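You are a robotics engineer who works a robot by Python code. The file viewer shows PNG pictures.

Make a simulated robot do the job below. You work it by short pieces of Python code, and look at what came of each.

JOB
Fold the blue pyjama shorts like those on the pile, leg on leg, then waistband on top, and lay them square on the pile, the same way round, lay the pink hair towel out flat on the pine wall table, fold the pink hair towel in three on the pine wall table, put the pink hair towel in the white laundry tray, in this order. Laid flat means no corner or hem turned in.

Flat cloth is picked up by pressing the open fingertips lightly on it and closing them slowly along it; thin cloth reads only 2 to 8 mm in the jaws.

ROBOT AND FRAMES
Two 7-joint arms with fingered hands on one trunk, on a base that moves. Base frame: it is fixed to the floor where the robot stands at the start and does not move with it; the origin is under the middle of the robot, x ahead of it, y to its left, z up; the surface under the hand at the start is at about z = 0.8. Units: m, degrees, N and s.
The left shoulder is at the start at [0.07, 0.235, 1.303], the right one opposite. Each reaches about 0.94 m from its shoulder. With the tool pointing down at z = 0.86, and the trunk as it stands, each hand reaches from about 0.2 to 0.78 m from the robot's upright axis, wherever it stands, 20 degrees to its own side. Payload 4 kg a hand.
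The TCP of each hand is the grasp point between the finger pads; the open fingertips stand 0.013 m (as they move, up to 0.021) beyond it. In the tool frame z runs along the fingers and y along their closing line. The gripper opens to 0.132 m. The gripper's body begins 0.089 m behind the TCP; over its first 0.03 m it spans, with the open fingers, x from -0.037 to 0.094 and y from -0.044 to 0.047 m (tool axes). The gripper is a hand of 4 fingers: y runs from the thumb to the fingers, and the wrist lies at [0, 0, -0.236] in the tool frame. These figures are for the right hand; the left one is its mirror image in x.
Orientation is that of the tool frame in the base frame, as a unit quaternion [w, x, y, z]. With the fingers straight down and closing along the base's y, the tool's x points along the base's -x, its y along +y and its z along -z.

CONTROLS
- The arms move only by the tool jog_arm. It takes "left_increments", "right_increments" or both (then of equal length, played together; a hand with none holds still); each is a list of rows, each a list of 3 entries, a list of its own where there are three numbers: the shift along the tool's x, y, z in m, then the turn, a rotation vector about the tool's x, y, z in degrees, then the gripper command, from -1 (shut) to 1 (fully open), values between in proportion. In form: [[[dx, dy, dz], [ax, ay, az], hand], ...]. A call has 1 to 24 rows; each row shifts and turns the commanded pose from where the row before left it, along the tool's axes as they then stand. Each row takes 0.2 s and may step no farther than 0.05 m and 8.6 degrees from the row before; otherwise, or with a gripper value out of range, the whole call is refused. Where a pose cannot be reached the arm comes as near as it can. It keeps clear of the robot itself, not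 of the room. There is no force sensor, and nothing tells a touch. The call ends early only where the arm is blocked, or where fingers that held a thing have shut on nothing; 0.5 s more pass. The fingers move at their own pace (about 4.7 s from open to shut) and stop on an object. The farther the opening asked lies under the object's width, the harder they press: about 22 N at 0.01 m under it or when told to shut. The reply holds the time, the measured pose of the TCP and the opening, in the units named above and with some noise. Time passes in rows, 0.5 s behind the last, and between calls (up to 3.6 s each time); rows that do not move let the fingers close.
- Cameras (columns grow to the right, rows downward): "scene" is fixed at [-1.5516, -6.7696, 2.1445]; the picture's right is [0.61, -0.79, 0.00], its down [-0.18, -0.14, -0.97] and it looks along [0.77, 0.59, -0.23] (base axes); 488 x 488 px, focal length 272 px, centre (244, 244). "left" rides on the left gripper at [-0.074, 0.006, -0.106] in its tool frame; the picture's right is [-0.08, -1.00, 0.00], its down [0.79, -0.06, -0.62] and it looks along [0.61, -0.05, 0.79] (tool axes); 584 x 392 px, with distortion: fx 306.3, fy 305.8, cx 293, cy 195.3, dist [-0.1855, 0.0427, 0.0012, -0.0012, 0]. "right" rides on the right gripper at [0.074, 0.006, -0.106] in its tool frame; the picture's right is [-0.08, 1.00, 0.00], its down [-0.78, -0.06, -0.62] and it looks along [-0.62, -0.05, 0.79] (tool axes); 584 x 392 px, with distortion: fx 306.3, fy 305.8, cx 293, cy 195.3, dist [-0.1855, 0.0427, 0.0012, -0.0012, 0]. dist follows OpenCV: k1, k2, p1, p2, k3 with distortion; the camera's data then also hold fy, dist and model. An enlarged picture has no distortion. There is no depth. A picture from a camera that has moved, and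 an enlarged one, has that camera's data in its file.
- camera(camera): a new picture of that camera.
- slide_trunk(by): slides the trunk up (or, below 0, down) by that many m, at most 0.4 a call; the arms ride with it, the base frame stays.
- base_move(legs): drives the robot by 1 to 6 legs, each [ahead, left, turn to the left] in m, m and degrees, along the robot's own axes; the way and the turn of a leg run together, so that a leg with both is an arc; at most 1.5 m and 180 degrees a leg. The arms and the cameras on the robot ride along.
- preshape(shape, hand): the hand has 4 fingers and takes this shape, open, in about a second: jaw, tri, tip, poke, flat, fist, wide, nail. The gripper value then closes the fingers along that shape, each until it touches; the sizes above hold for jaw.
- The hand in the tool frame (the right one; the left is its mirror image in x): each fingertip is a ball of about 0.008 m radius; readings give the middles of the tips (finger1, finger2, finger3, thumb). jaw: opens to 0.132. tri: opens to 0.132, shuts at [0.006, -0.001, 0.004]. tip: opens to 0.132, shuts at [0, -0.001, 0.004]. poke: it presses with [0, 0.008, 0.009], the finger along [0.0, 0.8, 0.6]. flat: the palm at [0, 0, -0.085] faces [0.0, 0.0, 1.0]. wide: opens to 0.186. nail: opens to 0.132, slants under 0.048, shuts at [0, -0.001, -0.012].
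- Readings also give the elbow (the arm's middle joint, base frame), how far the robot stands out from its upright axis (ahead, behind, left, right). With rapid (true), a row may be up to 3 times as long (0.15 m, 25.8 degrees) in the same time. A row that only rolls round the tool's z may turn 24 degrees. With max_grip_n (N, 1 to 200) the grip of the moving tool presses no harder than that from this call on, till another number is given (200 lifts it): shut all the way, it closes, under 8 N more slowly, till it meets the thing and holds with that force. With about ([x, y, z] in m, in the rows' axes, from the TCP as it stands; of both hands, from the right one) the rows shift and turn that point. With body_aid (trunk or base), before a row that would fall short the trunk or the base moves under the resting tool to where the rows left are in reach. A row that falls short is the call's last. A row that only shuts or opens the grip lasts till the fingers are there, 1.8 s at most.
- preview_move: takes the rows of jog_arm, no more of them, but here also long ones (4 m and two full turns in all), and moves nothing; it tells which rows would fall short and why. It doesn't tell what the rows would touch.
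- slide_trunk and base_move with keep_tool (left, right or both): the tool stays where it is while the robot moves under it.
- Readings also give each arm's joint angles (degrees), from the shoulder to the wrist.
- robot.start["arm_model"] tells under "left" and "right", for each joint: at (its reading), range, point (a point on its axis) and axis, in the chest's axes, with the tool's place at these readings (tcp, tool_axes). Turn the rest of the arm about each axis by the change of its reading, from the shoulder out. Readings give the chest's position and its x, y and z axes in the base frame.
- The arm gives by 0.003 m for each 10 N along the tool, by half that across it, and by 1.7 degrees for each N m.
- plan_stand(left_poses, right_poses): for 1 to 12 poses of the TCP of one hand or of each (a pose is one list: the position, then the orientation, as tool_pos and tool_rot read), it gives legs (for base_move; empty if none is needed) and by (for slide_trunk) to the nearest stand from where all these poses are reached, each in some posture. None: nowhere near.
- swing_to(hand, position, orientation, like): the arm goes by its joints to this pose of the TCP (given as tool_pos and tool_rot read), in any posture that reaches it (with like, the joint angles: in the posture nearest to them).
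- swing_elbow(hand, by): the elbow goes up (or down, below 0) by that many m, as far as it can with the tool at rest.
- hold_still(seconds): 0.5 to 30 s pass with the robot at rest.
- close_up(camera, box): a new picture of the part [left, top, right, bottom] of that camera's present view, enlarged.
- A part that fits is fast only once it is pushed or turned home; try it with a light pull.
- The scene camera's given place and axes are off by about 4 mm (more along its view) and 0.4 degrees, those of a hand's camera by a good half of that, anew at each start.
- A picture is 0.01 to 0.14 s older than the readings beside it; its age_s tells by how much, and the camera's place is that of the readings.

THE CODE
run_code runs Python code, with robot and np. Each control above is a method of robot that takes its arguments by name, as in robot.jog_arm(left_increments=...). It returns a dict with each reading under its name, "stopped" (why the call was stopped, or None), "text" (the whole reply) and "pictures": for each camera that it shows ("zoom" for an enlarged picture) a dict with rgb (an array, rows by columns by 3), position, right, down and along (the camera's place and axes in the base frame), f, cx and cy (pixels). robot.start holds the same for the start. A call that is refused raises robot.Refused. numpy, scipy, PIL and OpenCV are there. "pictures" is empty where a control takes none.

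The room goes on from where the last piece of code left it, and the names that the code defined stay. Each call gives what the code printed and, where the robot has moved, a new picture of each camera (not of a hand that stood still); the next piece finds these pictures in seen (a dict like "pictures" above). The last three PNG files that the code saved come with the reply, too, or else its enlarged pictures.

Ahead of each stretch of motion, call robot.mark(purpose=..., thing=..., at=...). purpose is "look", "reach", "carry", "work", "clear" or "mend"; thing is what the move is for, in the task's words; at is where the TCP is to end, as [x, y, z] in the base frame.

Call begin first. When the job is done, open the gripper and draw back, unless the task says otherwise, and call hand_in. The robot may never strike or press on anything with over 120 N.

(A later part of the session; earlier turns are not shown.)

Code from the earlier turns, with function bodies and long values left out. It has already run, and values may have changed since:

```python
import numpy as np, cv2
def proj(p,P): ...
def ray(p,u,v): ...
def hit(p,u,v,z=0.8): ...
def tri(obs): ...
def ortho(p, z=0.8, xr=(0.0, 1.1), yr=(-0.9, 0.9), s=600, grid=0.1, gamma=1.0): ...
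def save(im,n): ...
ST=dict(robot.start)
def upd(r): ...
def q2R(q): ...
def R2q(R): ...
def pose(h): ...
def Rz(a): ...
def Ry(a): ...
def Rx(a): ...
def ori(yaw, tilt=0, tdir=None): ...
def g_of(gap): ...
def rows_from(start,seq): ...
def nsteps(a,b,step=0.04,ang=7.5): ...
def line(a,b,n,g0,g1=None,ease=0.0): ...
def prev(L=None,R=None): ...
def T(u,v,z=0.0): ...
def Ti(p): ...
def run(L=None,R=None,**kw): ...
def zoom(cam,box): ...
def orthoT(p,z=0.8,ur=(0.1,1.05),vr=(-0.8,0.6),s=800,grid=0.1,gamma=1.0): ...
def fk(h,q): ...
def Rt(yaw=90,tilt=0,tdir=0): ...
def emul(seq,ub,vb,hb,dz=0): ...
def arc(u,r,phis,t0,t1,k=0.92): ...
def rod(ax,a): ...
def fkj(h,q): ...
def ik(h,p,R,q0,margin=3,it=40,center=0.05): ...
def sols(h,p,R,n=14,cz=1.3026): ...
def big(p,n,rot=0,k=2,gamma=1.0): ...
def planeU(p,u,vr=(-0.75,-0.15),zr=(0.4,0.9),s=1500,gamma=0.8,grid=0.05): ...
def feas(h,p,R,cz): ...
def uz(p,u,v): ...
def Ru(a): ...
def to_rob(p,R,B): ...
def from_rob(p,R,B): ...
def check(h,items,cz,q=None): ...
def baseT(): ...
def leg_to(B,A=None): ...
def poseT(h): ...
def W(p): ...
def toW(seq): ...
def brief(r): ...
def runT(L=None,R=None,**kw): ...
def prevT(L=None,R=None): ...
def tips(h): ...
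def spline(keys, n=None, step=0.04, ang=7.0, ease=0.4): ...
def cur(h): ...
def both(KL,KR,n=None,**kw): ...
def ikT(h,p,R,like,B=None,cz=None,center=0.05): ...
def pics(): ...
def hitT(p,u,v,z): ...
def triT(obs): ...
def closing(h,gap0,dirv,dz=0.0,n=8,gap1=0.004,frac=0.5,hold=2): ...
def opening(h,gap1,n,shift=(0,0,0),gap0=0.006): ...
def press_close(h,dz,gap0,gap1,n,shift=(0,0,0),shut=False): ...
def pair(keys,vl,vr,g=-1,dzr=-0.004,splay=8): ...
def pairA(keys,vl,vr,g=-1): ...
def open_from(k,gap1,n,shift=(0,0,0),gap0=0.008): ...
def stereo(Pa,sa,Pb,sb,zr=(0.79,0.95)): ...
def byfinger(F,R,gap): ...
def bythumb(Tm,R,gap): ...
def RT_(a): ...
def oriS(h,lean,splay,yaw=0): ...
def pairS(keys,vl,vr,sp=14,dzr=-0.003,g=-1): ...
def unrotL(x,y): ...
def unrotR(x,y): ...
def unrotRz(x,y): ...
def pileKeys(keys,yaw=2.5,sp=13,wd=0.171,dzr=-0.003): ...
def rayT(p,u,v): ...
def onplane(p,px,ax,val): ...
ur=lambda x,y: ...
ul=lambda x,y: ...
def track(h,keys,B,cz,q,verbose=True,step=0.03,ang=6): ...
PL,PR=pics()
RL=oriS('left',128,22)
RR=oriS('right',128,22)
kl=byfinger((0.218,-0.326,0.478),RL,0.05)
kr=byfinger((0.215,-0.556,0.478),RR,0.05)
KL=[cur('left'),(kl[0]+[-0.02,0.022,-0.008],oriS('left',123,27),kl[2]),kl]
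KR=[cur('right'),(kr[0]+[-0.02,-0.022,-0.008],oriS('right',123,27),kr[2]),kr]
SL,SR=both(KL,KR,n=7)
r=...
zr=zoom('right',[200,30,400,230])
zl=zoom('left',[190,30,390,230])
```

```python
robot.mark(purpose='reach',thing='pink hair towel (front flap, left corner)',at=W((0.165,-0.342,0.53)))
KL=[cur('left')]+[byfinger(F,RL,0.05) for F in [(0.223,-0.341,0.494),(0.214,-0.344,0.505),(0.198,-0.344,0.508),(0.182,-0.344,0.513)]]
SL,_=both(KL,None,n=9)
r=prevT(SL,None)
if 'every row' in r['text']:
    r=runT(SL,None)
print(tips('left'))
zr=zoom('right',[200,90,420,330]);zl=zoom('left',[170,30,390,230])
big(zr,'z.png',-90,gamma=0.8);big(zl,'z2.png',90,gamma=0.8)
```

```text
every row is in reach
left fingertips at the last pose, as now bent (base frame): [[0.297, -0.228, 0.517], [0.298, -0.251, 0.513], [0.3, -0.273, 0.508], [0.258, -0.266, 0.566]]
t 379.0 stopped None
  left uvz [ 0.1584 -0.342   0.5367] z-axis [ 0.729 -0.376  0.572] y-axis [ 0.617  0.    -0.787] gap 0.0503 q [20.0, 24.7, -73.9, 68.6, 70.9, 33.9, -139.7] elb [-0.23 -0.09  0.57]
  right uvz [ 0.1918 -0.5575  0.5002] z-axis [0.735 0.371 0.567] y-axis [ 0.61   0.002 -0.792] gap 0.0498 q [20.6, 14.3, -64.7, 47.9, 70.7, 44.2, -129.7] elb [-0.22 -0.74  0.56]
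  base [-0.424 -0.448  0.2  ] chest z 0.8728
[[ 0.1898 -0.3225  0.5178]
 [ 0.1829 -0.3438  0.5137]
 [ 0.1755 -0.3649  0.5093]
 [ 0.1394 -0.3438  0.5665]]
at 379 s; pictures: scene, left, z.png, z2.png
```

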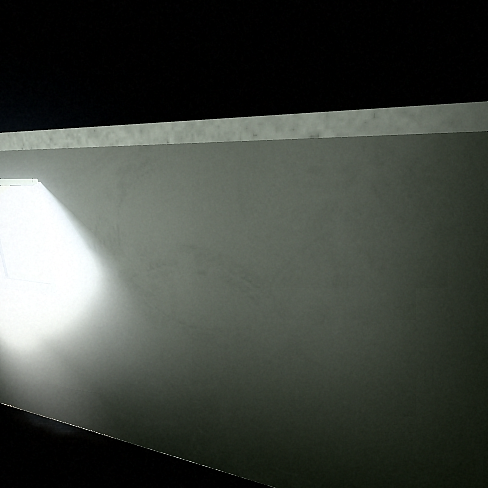

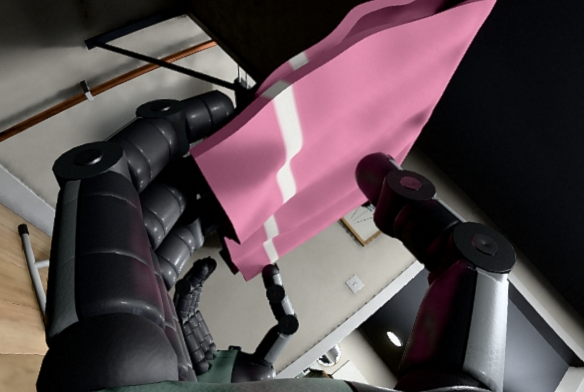

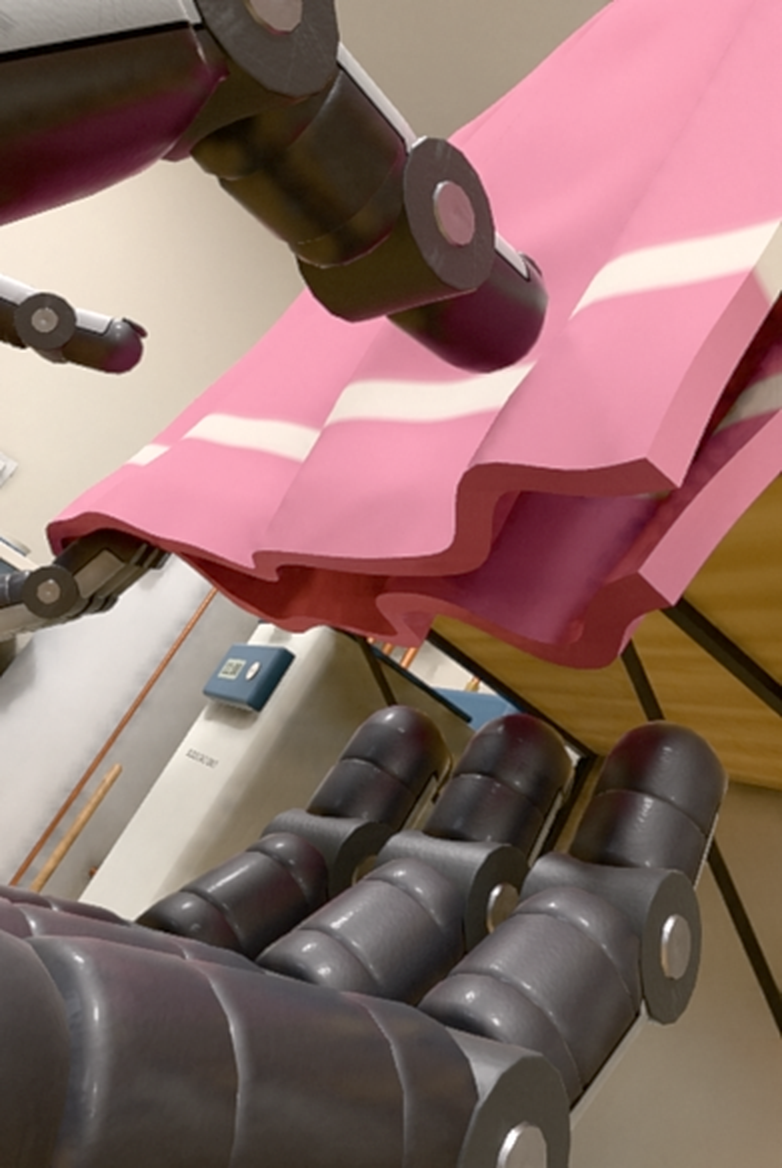

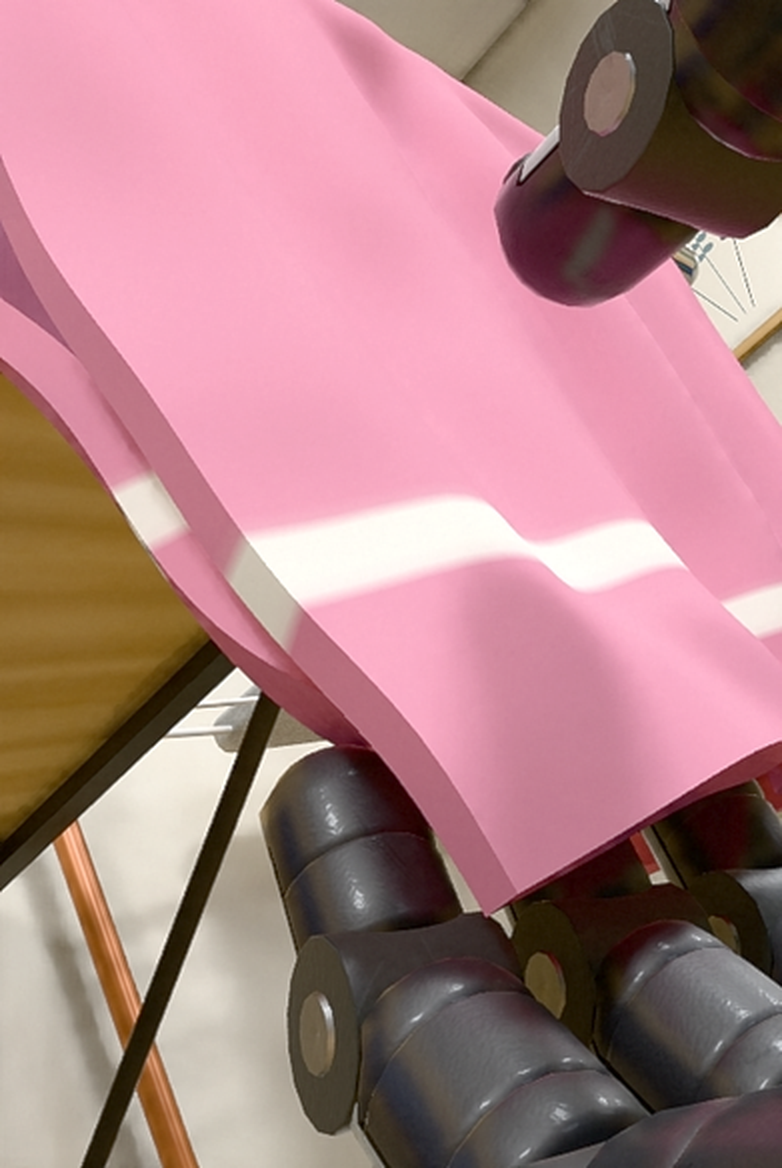

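```python
KL=[cur('left')]+[byfinger(F,RL,0.05) for F in [(0.172,-0.343,0.509),(0.157,-0.342,0.510)]]
SL,_=both(KL,None,n=4)
r=prevT(SL,None)
if 'every row' in r['text']:
    r=runT(SL,None)
print(tips('left'))
zr=zoom('right',[200,90,420,330]);zl=zoom('left',[150,20,370,220])
big(zr,'z.png',-90,gamma=0.8);big(zl,'z2.png',90,gamma=0.7)
```

```text
every row is in reach
left fingertips at the last pose, as now bent (base frame): [[0.272, -0.236, 0.514], [0.274, -0.258, 0.509], [0.275, -0.281, 0.504], [0.234, -0.274, 0.562]]
t 380.3 stopped None
  left uvz [ 0.1328 -0.3406  0.5329] z-axis [ 0.729 -0.376  0.572] y-axis [ 0.617  0.    -0.787] gap 0.0503 q [16.2, 26.4, -72.2, 73.1, 69.9, 35.7, -142.9] elb [-0.25 -0.08  0.56]
  right uvz [ 0.1918 -0.5575  0.5002] z-axis [0.736 0.371 0.567] y-axis [ 0.61   0.001 -0.792] gap 0.0498 q [20.6, 14.3, -64.8, 48.0, 70.7, 44.1, -129.7] elb [-0.22 -0.74  0.56]
  base [-0.424 -0.448  0.2  ] chest z 0.8726
[[ 0.1641 -0.3212  0.514 ]
 [ 0.1572 -0.3425  0.5099]
 [ 0.1498 -0.3636  0.5055]
 [ 0.1137 -0.3425  0.5627]]
at 381 s; pictures: scene, left, z.png, z2.png
```

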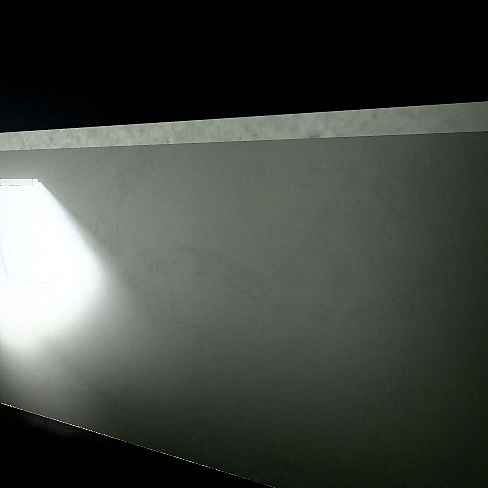

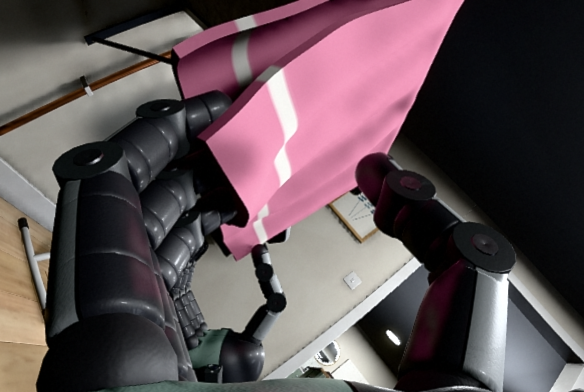

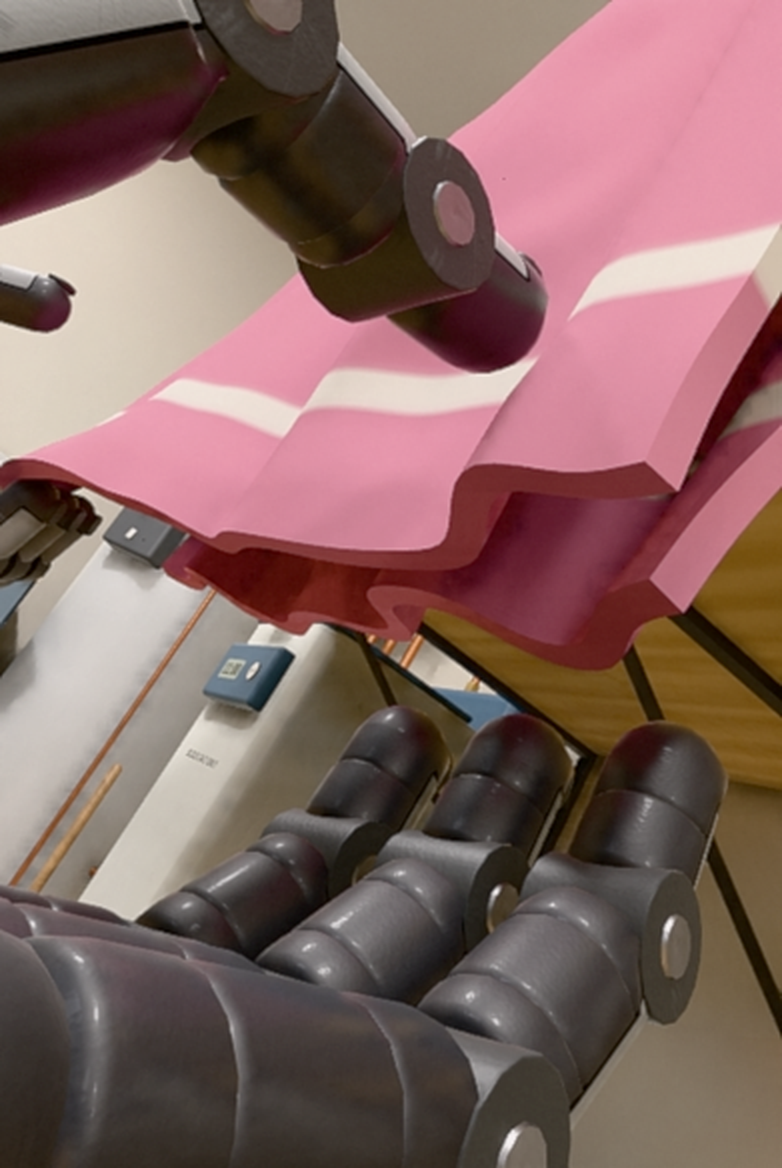

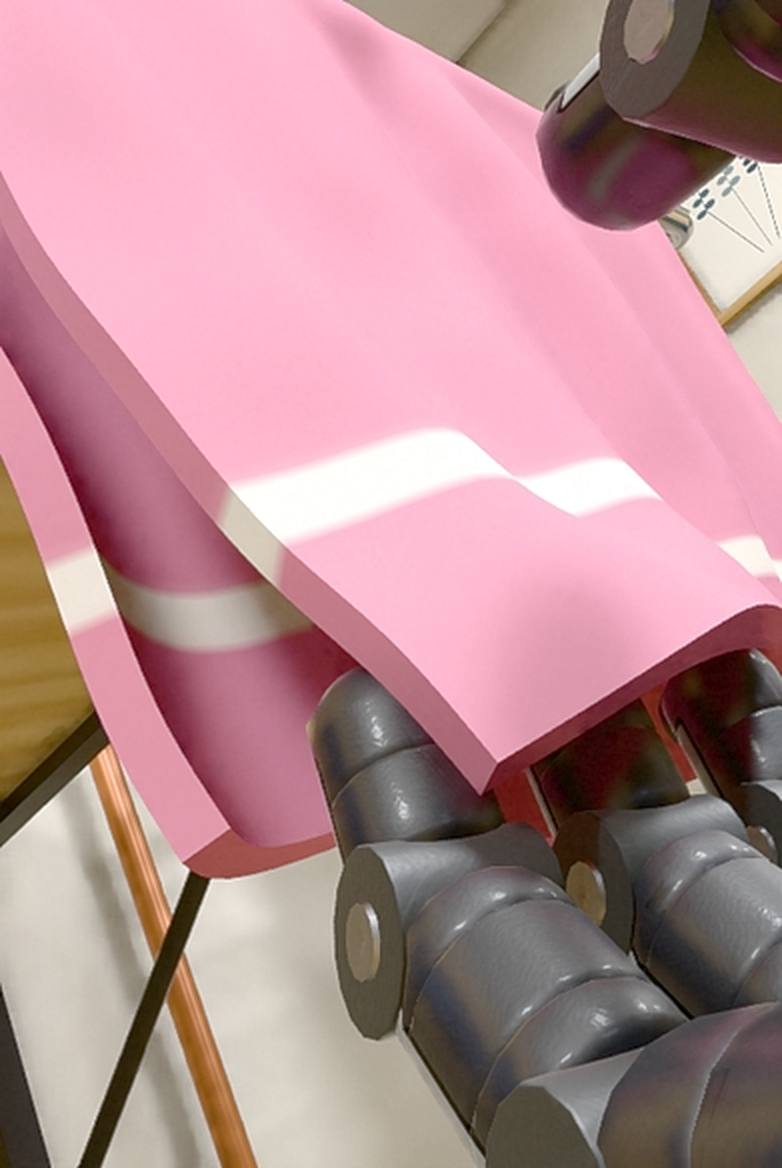

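```python
robot.mark(purpose='reach',thing='pink hair towel (front flap, left corner)',at=W((0.158,-0.341,0.54)))
F0=np.array([0.157,-0.342,0.510]);F1=np.array([0.166,-0.341,0.534])
S=[]
for i in range(1,11):
    gp=0.05-0.0048*i;t=min(1,i/5)
    k=byfinger(F0+(F1-F0)*t,RL,gp);S.append((k[0],k[1],k[2] if i<10 else -1.0))
S+=[S[-1]]
r=prevT(S,None)
if 'every row' in r['text']:
    r=runT(S,None,max_grip_n=200)
print(tips('left'))
zr=zoom('right',[200,90,420,330]);zl=zoom('left',[180,40,400,240])
big(zr,'z.png',-90,gamma=0.8);big(zl,'z2.png',90,gamma=0.7)
```

```text
every row is in reach
left fingertips at the last pose, as now bent (base frame): [[0.294, -0.226, 0.519], [0.295, -0.248, 0.515], [0.297, -0.27, 0.509], [0.256, -0.264, 0.568]]
t 383.8 stopped None
  left uvz [ 0.1572 -0.3393  0.5383] z-axis [ 0.729 -0.376  0.572] y-axis [ 0.617  0.    -0.787] gap 0.0 q [18.4, 25.2, -70.8, 70.5, 68.1, 35.4, -141.6] elb [-0.24 -0.09  0.57]
  right uvz [ 0.1918 -0.5576  0.5002] z-axis [0.736 0.371 0.567] y-axis [ 0.61   0.001 -0.792] gap 0.0498 q [20.6, 14.3, -64.8, 48.0, 70.7, 44.1, -129.7] elb [-0.22 -0.74  0.56]
  base [-0.424 -0.448  0.2  ] chest z 0.8726
[[ 0.1694 -0.321   0.546 ]
 [ 0.1673 -0.3426  0.537 ]
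 [ 0.1572 -0.363   0.5329]
 [ 0.1535 -0.3415  0.5515]]
at 384 s; pictures: scene, left, z.png, z2.png
```

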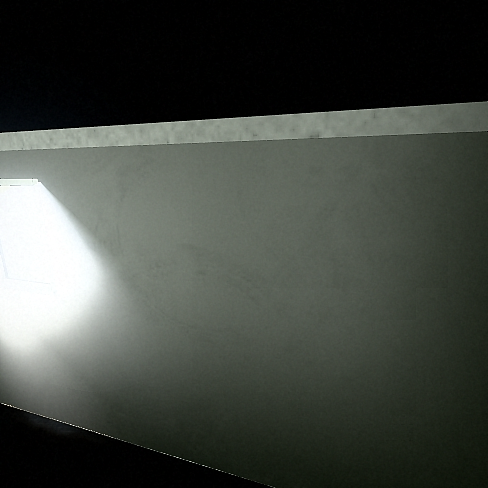

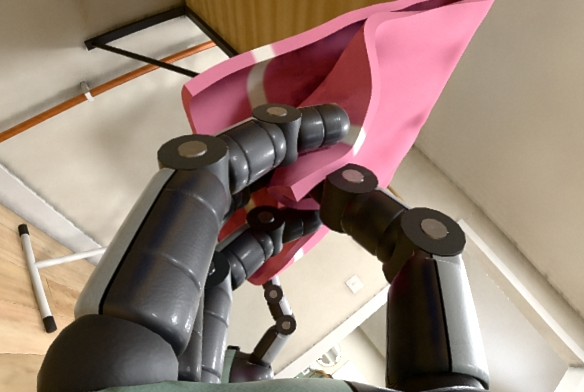

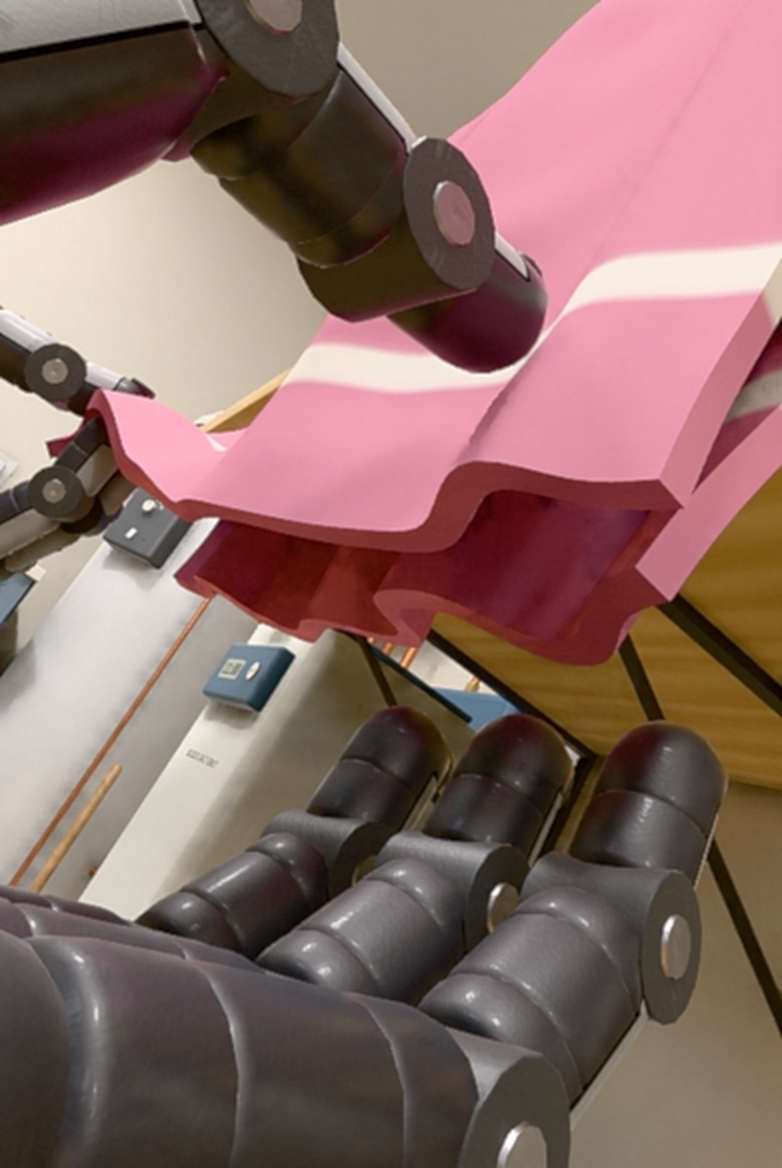

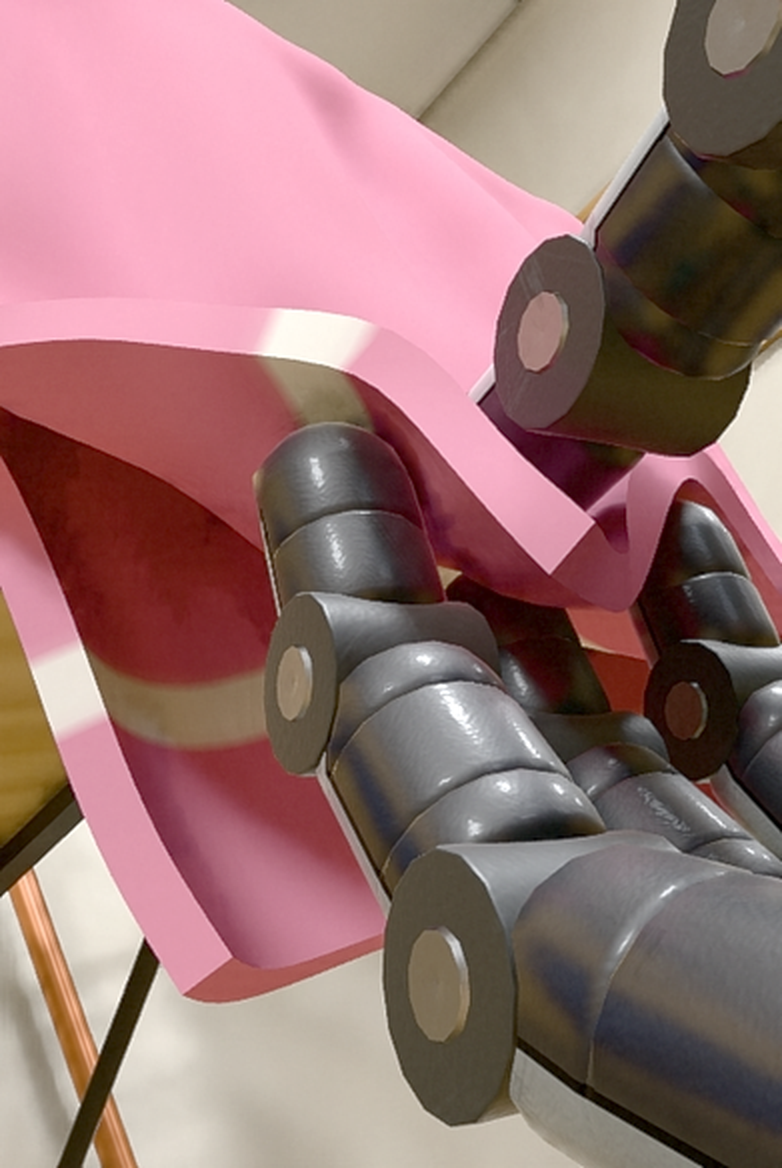

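```python
print('front hem(back face)',[onplane(zr,ur(*p),2,0.506) for p in [(680,507),(580,503),(490,490),(465,520),(430,550),(300,537),(185,520)]])
print('back hem(front face)',[onplane(zr,ur(*p),2,0.501) for p in [(638,568),(590,595),(570,638),(530,636),(450,597),(400,588),(375,600),(380,620)]])
print(Ti(zr['position']),tips('right'))
```

```text
front hem(back face) [array([ 0.199, -0.585,  0.506]), array([ 0.196, -0.569,  0.506]), array([ 0.191, -0.555,  0.506]), array([ 0.196, -0.541,  0.506]), array([ 0.202, -0.52 ,  0.506]), array([ 0.194, -0.476,  0.506]), array([ 0.181, -0.423,  0.506])]
back hem(front face) [array([ 0.204, -0.576,  0.501]), array([ 0.21 , -0.56 ,  0.501]), array([ 0.222, -0.542,  0.501]), array([ 0.222, -0.531,  0.501]), array([ 0.21 , -0.521,  0.501]), array([ 0.207, -0.507,  0.501]), array([ 0.211, -0.489,  0.501]), array([ 0.219, -0.478,  0.501])]
[ 0.13980895 -0.66488793  0.4531    ] [[ 0.2226 -0.5778  0.482 ]
 [ 0.2159 -0.5556  0.4763]
 [ 0.2095 -0.5338  0.4726]
 [ 0.1737 -0.5565  0.5297]]
at 384 s; pictures: none, as the robot has not moved
```

```python
robot.mark(purpose='reach',thing='pink hair towel (front flap, right corner)',at=W((0.175,-0.51,0.505)))
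KL=[cur('left'),((0.105,-0.342,0.548),oriS('left',122,22),-1)]
KR=[cur('right'),byfinger((0.20,-0.51,0.481),RR,0.05)]
SL,SR=both(KL,KR,n=5)
r=prevT(SL,SR)
if 'every row' in r['text']:
    r=runT(SL,SR)
print(tips('right'))
zr=zoom('right',[200,40,420,300]);zl=zoom('left',[180,90,400,330])
big(zr,'z.png',-90,gamma=0.8);big(zl,'z2.png',90,gamma=0.7)
```

```text
every row is in reach
left fingertips at the last pose, as now bent (base frame): [[0.217, -0.257, 0.561], [0.239, -0.276, 0.541], [0.222, -0.302, 0.55], [0.224, -0.279, 0.552]]
right fingertips at the last pose, as now bent (base frame): [[0.392, -0.416, 0.485], [0.378, -0.399, 0.48], [0.364, -0.381, 0.476], [0.338, -0.415, 0.534]]
t 386.8 stopped None
  left uvz [ 0.1047 -0.3418  0.5482] z-axis [ 0.788 -0.373  0.489] y-axis [ 0.528  0.003 -0.849] gap 0.0 q [14.7, 34.6, -76.6, 89.6, 67.0, 26.1, -150.9] elb [-0.27 -0.04  0.58]
  right uvz [ 0.1764 -0.513   0.5044] z-axis [0.73  0.376 0.57 ] y-axis [ 0.617 -0.004 -0.787] gap 0.0498 q [19.3, 12.9, -66.7, 53.0, 68.6, 42.4, -137.5] elb [-0.23 -0.73  0.55]
  base [-0.424 -0.448  0.2  ] chest z 0.8724
[[ 0.2074 -0.5333  0.4866]
 [ 0.2007 -0.5111  0.4807]
 [ 0.1943 -0.4894  0.4768]
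 [ 0.1581 -0.5117  0.5338]]
at 387 s; pictures: scene, right, left, z.png, z2.png
```

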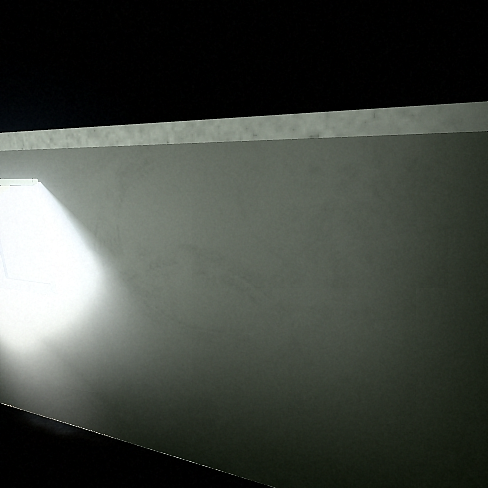

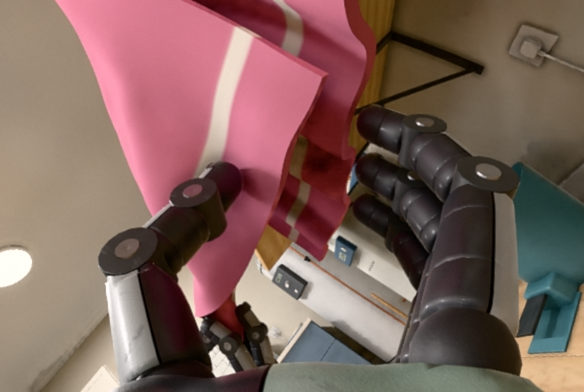

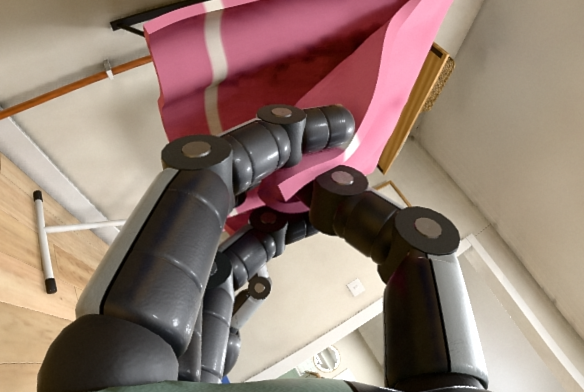

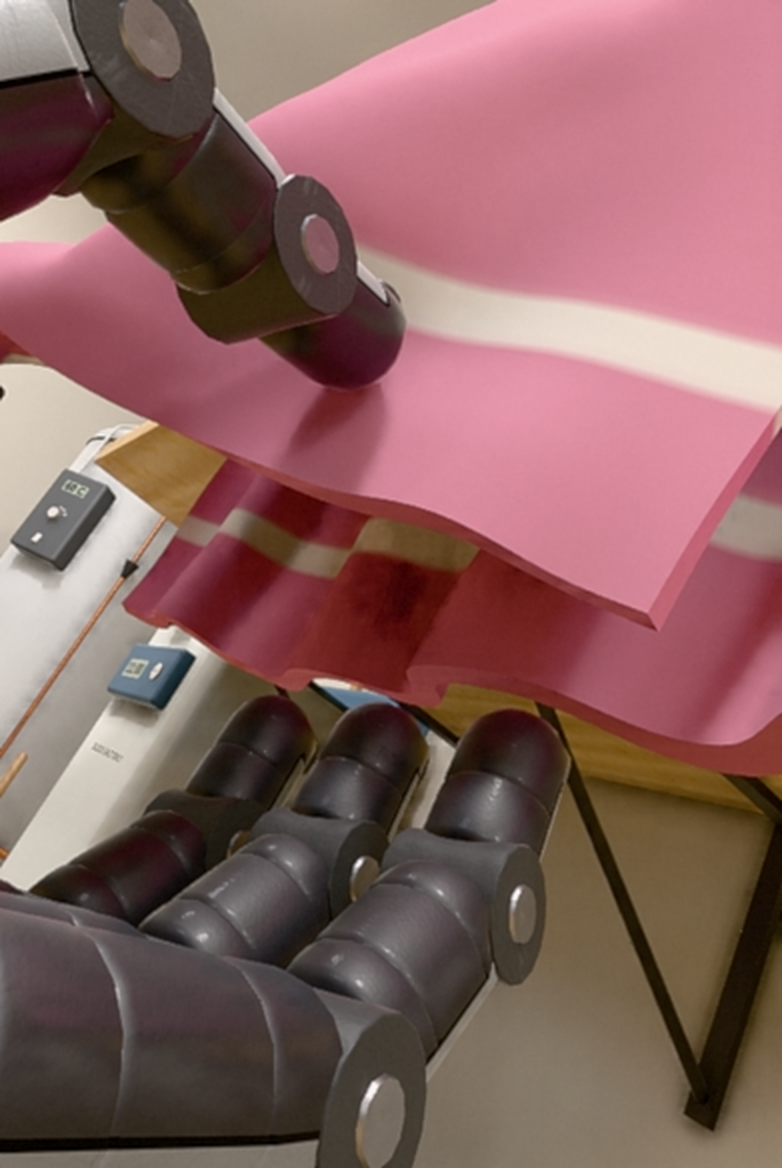

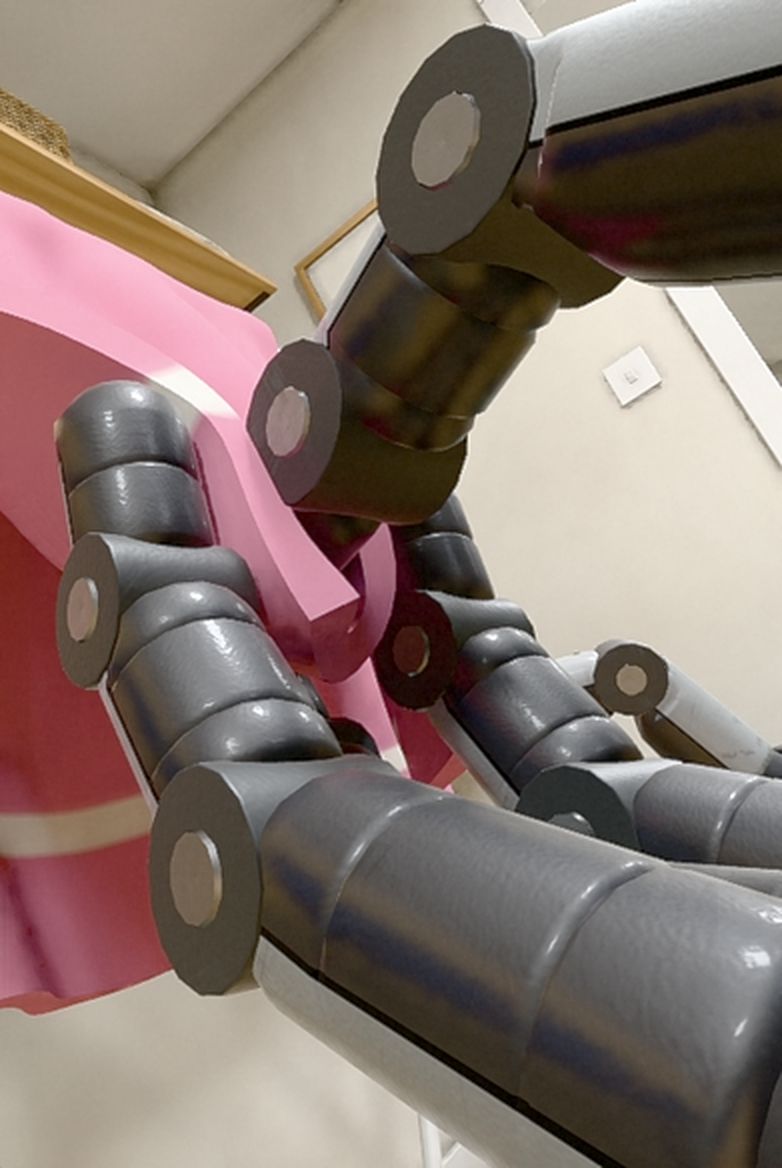

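```python
for z in(0.50,0.505,0.51):
    print(z,'front hem(back face)',[onplane(zr,ur(*p),2,z) for p in [(657,630),(560,588),(450,533),(340,505),(220,452)]])
print('back hem(front face)',[onplane(zr,ur(*p),2,0.501) for p in [(780,735),(700,742),(560,695),(450,668),(410,675)]])
print('stripe bottom at edge',[onplane(zr,ur(773,412),2,z) for z in(0.535,0.54,0.545)])
print(Ti(zr['position']),tips('left'))
```

```text
0.5 front hem(back face) [array([ 0.193, -0.557,  0.5  ]), array([ 0.185, -0.55 ,  0.5  ]), array([ 0.174, -0.542,  0.5  ]), array([ 0.166, -0.528,  0.5  ]), array([ 0.152, -0.515,  0.5  ])]
0.505 front hem(back face) [array([ 0.202, -0.55 ,  0.505]), array([ 0.192, -0.541,  0.505]), array([ 0.179, -0.533,  0.505]), array([ 0.171, -0.517,  0.505]), array([ 0.155, -0.503,  0.505])]
0.51 front hem(back face) [array([ 0.21 , -0.542,  0.51 ]), array([ 0.199, -0.533,  0.51 ]), array([ 0.185, -0.523,  0.51 ]), array([ 0.176, -0.506,  0.51 ]), array([ 0.158, -0.49 ,  0.51 ])]
back hem(front face) [array([ 0.218, -0.558,  0.501]), array([ 0.224, -0.543,  0.501]), array([ 0.215, -0.525,  0.501]), array([ 0.21 , -0.503,  0.501]), array([ 0.215, -0.486,  0.501])]
stripe bottom at edge [array([ 0.197, -0.558,  0.535]), array([ 0.202, -0.554,  0.54 ]), array([ 0.207, -0.55 ,  0.545])]
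[ 0.12442004 -0.62049028  0.4578    ] [[ 0.1051 -0.3199  0.5616]
 [ 0.1184 -0.3449  0.5413]
 [ 0.0936 -0.3627  0.5502]
 [ 0.1046 -0.3421  0.5508]]
at 387 s; pictures: none, as the robot has not moved
```

```python
robot.mark(purpose='reach',thing='pink hair towel (front flap, right corner)',at=W((0.10,-0.558,0.56)))
RR2=oriS('right',122,22)
KR=[cur('right'),byfinger((0.191,-0.513,0.50),RR,0.05),byfinger((0.180,-0.522,0.524),RR,0.05),byfinger((0.152,-0.543,0.535),oriS('right',125,22),0.047),byfinger((0.118,-0.556,0.542),RR2,0.04)]
_,SR=both(None,KR,n=11)
r=prevT(None,SR)
if 'every row' in r['text']:
    r=runT(None,SR)
print(tips('right'))
zr=zoom('right',[200,40,420,300]);zl=zoom('left',[180,90,400,330])
big(zr,'z.png',-90,gamma=0.8);big(zl,'z2.png',90,gamma=0.7)
```

```text
every row is in reach
right fingertips at the last pose, as now bent (base frame): [[0.335, -0.487, 0.541], [0.32, -0.47, 0.536], [0.306, -0.452, 0.533], [0.286, -0.485, 0.594]]
t 389.6 stopped None
  left uvz [ 0.1048 -0.3422  0.5482] z-axis [ 0.788 -0.373  0.489] y-axis [ 0.528  0.003 -0.849] gap 0.0 q [14.7, 34.5, -76.6, 89.6, 67.0, 26.1, -150.8] elb [-0.27 -0.04  0.58]
  right uvz [ 0.0991 -0.558   0.5621] z-axis [0.787 0.375 0.489] y-axis [ 0.528 -0.001 -0.849] gap 0.0397 q [15.2, 37.6, -77.8, 93.5, 67.6, 24.9, -151.3] elb [-0.27 -0.87  0.59]
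  base [-0.424 -0.448  0.2  ] chest z 0.8724
[[ 0.1257 -0.5773  0.5456]
 [ 0.1176 -0.5556  0.5406]
 [ 0.11   -0.5352  0.5366]
 [ 0.0866 -0.5564  0.5885]]
at 390 s; pictures: scene, right, z.png, z2.png
```

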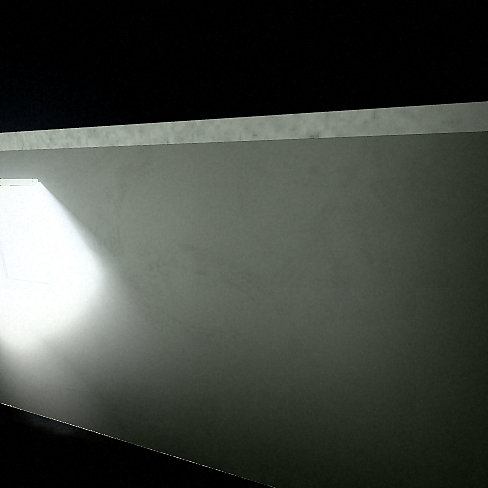

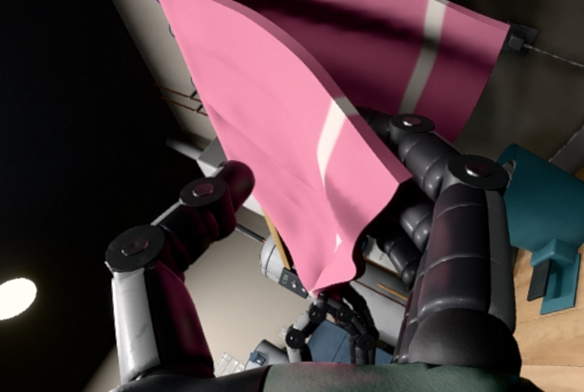

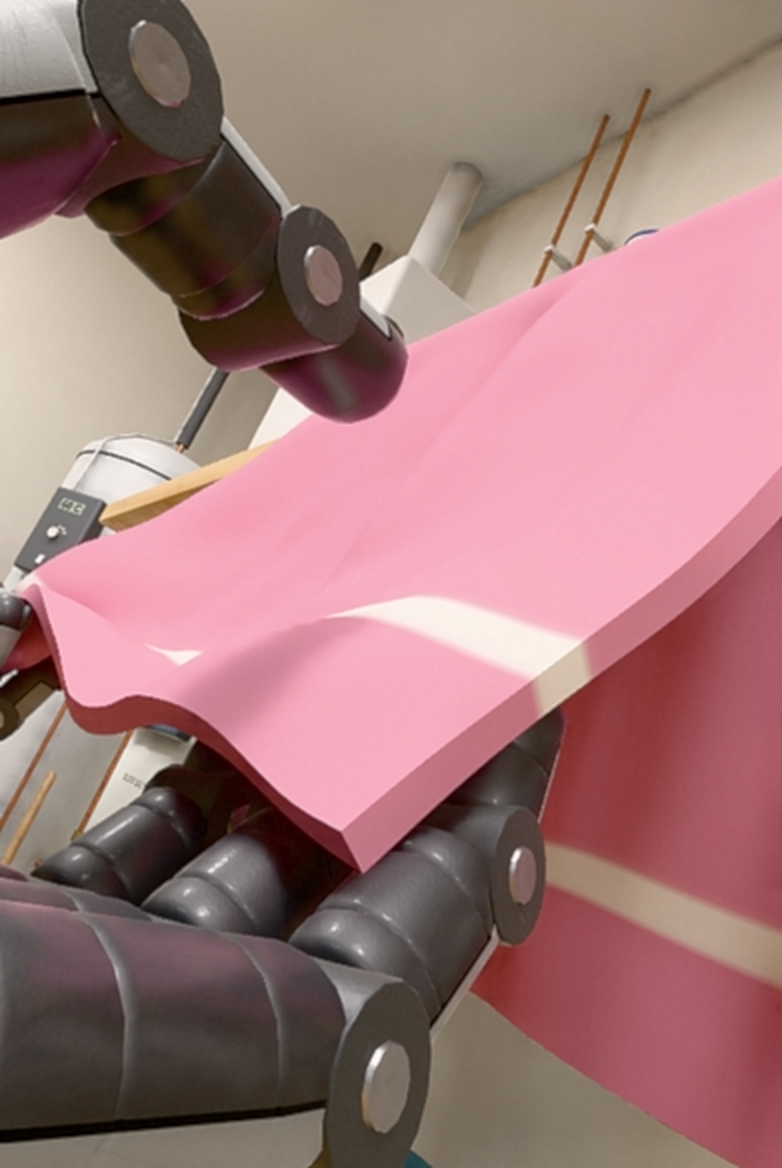

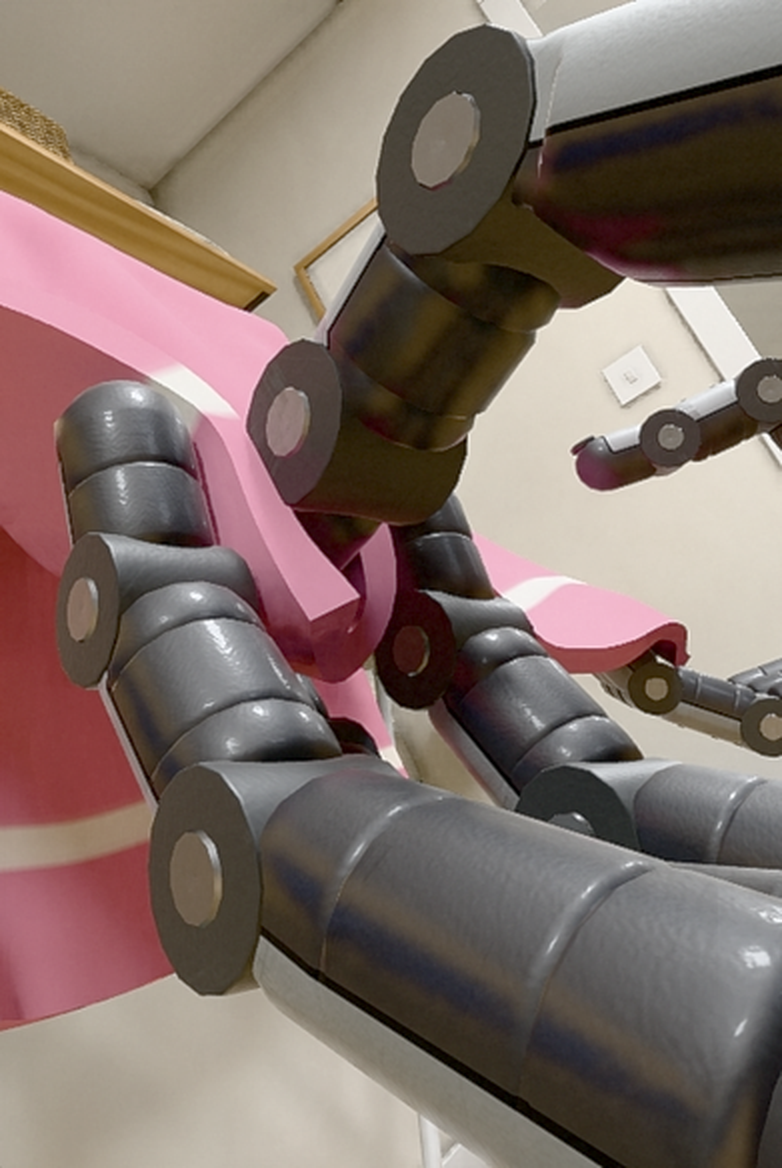

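```python
F=np.array([0.118,-0.556,0.542]);S=[]
for i in range(1,9):
    gp=0.04-0.0048*i
    k=byfinger(F+[0,0,-0.002*min(1,i/3)],RR2,gp);S.append((k[0],k[1],k[2] if i<8 else -1.0))
S+=[S[-1]]
r=prevT(None,S)
if 'every row' in r['text']:
    r=runT(None,S,max_grip_n=200)
print(tips('right'))
zr=zoom('right',[200,40,420,300])
big(zr,'z.png',-90,gamma=0.8)
# plan: the pull-off and the way on to the table
qL=np.radians(ST['left_joint angles'])
B=tuple(baseT());cz=ST['chest position'][2]
ks=[cur('left'),((0.04,-0.338,0.60),oriS('left',100,20),-1),((0.0,-0.335,0.68),oriS('left',70,17),-1)]
q,_=track('left',ks,B,cz,qL)
ks=[ks[-1],((0.02,-0.335,0.70),oriS('left',30,15),-1)]
q,_=track('left',ks,B,cz,q)
```

```text
every row is in reach
right fingertips at the last pose, as now bent (base frame): [[0.342, -0.484, 0.529], [0.327, -0.467, 0.524], [0.312, -0.45, 0.52], [0.298, -0.479, 0.572]]
t 396.4 stopped None
  left uvz [ 0.1047 -0.342   0.5482] z-axis [ 0.788 -0.373  0.489] y-axis [ 0.528  0.003 -0.849] gap 0.0 q [14.7, 34.6, -76.6, 89.6, 67.0, 26.1, -150.9] elb [-0.27 -0.04  0.58]
  right uvz [ 0.1093 -0.5579  0.5451] z-axis [0.783 0.373 0.497] y-axis [ 0.535  0.003 -0.845] gap 0.0 q [15.1, 34.6, -76.4, 87.4, 67.9, 27.2, -148.2] elb [-0.27 -0.85  0.58]
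  base [-0.424 -0.448  0.2  ] chest z 0.8724
[[ 0.1229 -0.5766  0.5516]
 [ 0.1203 -0.5553  0.5383]
 [ 0.1079 -0.5341  0.5415]
 [ 0.1082 -0.5563  0.5548]]
  worst 0.092 [  40.   45. -104.  141.   81.  -41. -169.] elb [-0.19  0.01  0.66] j5 [-0.23 -0.26  0.63] wr [-0.16 -0.29  0.67]
  worst 0.100 [   6.  -20.   -7.  141.  -14. -112. -169.] elb [-0.29 -0.33  0.55] j5 [-0.11 -0.29  0.77] wr [-0.07 -0.29  0.83]
at 397 s; pictures: scene, right, z.png
```

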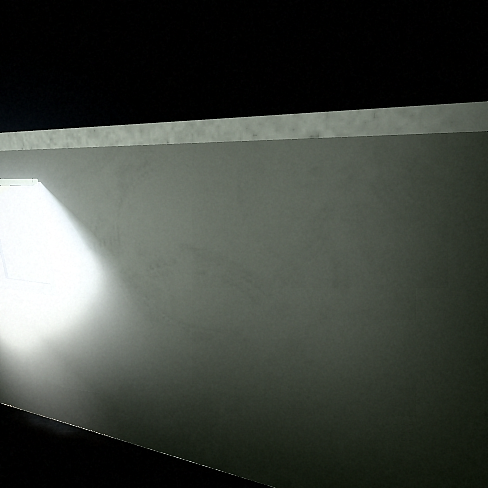

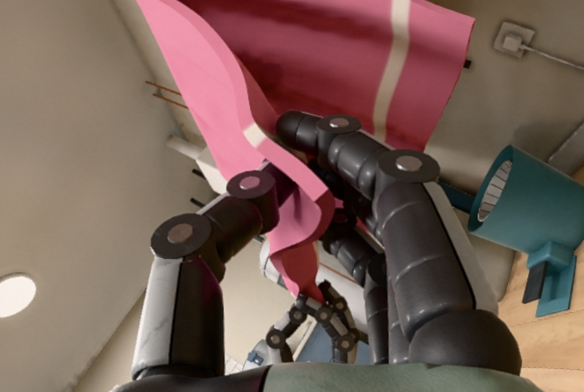

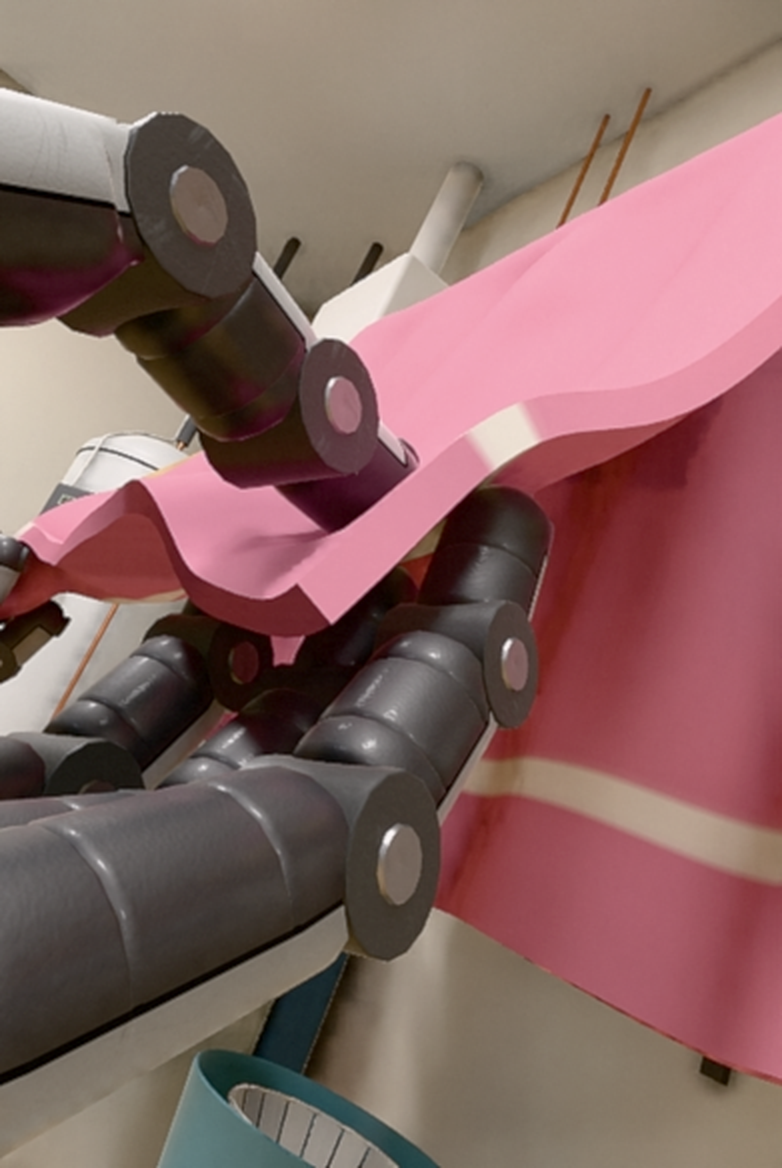

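```python
vl,vr=-0.3405,-0.5595
KL,KR=pairS([(0.085,0.565,95),(0.065,0.59,62),(0.05,0.63,35)],vl,vr,sp=20,dzr=-0.002)
SL,SR=both(KL,KR);print(len(SL))
r=prevT(SL,SR)
q,_=track('left',KL,B,cz,qL)
KL2,KR2=pairS([(0.085,0.565,95),(0.065,0.59,62),(0.05,0.63,35),(0.03,0.70,20),(0.0,0.79,10)],vl,vr,sp=18,dzr=-0.002)
a,b=both(KL2,KR2);r=prevT(a,b)
q,_=track('left',KL2,B,cz,qL)
```

```text
14
right hand would fall short: row 11 (row 11: joint 4 at its end (1 is at the shoulder); short by 0.009 m and 6.0 degrees; another posture of the arm reaches the last pose; with body_aid the robot looks for a place from which the rows are in reach)
left fingertips at the last pose, as now bent (base frame): [[0.177, -0.271, 0.63], [0.169, -0.302, 0.615], [0.184, -0.316, 0.64], [0.177, -0.296, 0.63]]
right fingertips at the last pose, as now bent (base frame): [[0.274, -0.515, 0.624], [0.249, -0.5, 0.616], [0.248, -0.479, 0.636], [0.262, -0.496, 0.629]]
  worst 0.012 [ 71.  51. -65. 141. -80. -31. -17.] elb [-0.12  0.04  0.81] j5 [-0.08 -0.23  0.88] wr [-0.08 -0.26  0.81]
left hand would fall short: row 11, 12, 13, 14, 15, 16, 17, 18 (row 11: joint 4 at its end (1 is at the shoulder); short by 0.011 m and 7.0 degrees; another posture of the arm reaches the last pose; with body_aid the robot looks for a place from which the rows are in reach)
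right hand would fall short: row 11, 12, 13, 14, 15, 16, 17, 18 (row 11: joint 4 at its end (1 is at the shoulder); short by 0.011 m and 7.0 degrees; another posture of the arm reaches the last pose; with body_aid the robot looks for a place from which the rows are in reach)
left fingertips at the last pose, as now bent (base frame): [[0.13, -0.29, 0.785], [0.118, -0.322, 0.779], [0.142, -0.333, 0.798], [0.13, -0.314, 0.789]]
right fingertips at the last pose, as now bent (base frame): [[0.225, -0.535, 0.78], [0.198, -0.521, 0.779], [0.205, -0.496, 0.794], [0.215, -0.515, 0.786]]
  worst 0.014 [119.  47. -81. 128. -80.  26.  -2.] elb [-0.13  0.02  1.  ] j5 [-0.09 -0.25  1.07] wr [-0.04 -0.27  1.01]
at 397 s; pictures: scene
```

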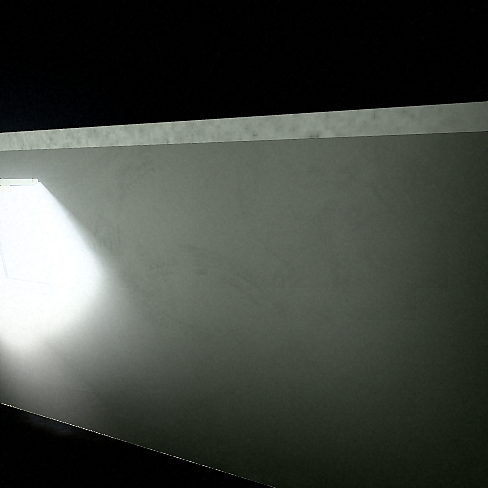

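```python
for keys,sp in [([(0.105,0.548,95),(0.10,0.55,62),(0.09,0.56,30)],22),([(0.10,0.55,95),(0.09,0.555,62),(0.07,0.58,28),(0.04,0.68,15),(0.0,0.78,8)],20)]:
    KL,KR=pairS(keys,vl,vr,sp=sp,dzr=-0.002)
    SL,SR=both(KL,KR);print(len(SL))
    r=prevT(SL,SR)
    q,_=track('left',KL,B,cz,qL)
```

```text
14
every row is in reach
left fingertips at the last pose, as now bent (base frame): [[0.215, -0.257, 0.558], [0.205, -0.288, 0.546], [0.221, -0.301, 0.571], [0.214, -0.281, 0.56]]
right fingertips at the last pose, as now bent (base frame): [[0.311, -0.5, 0.552], [0.285, -0.485, 0.546], [0.286, -0.464, 0.567], [0.299, -0.481, 0.558]]
  worst 0.000 [ 58.  51. -63. 127. -67. -31. -38.] elb [-0.15  0.04  0.76] j5 [-0.02 -0.2   0.81] wr [-0.02 -0.25  0.75]
20
every row is in reach
left fingertips at the last pose, as now bent (base frame): [[0.13, -0.29, 0.774], [0.118, -0.322, 0.769], [0.142, -0.333, 0.789], [0.131, -0.314, 0.779]]
right fingertips at the last pose, as now bent (base frame): [[0.224, -0.535, 0.769], [0.198, -0.521, 0.77], [0.205, -0.496, 0.785], [0.215, -0.515, 0.775]]
  worst 0.000 [115.  48. -79. 128. -80.  26.  -3.] elb [-0.13  0.03  0.99] j5 [-0.07 -0.24  1.06] wr [-0.03 -0.26  1.  ]
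at 397 s; pictures: scene
```

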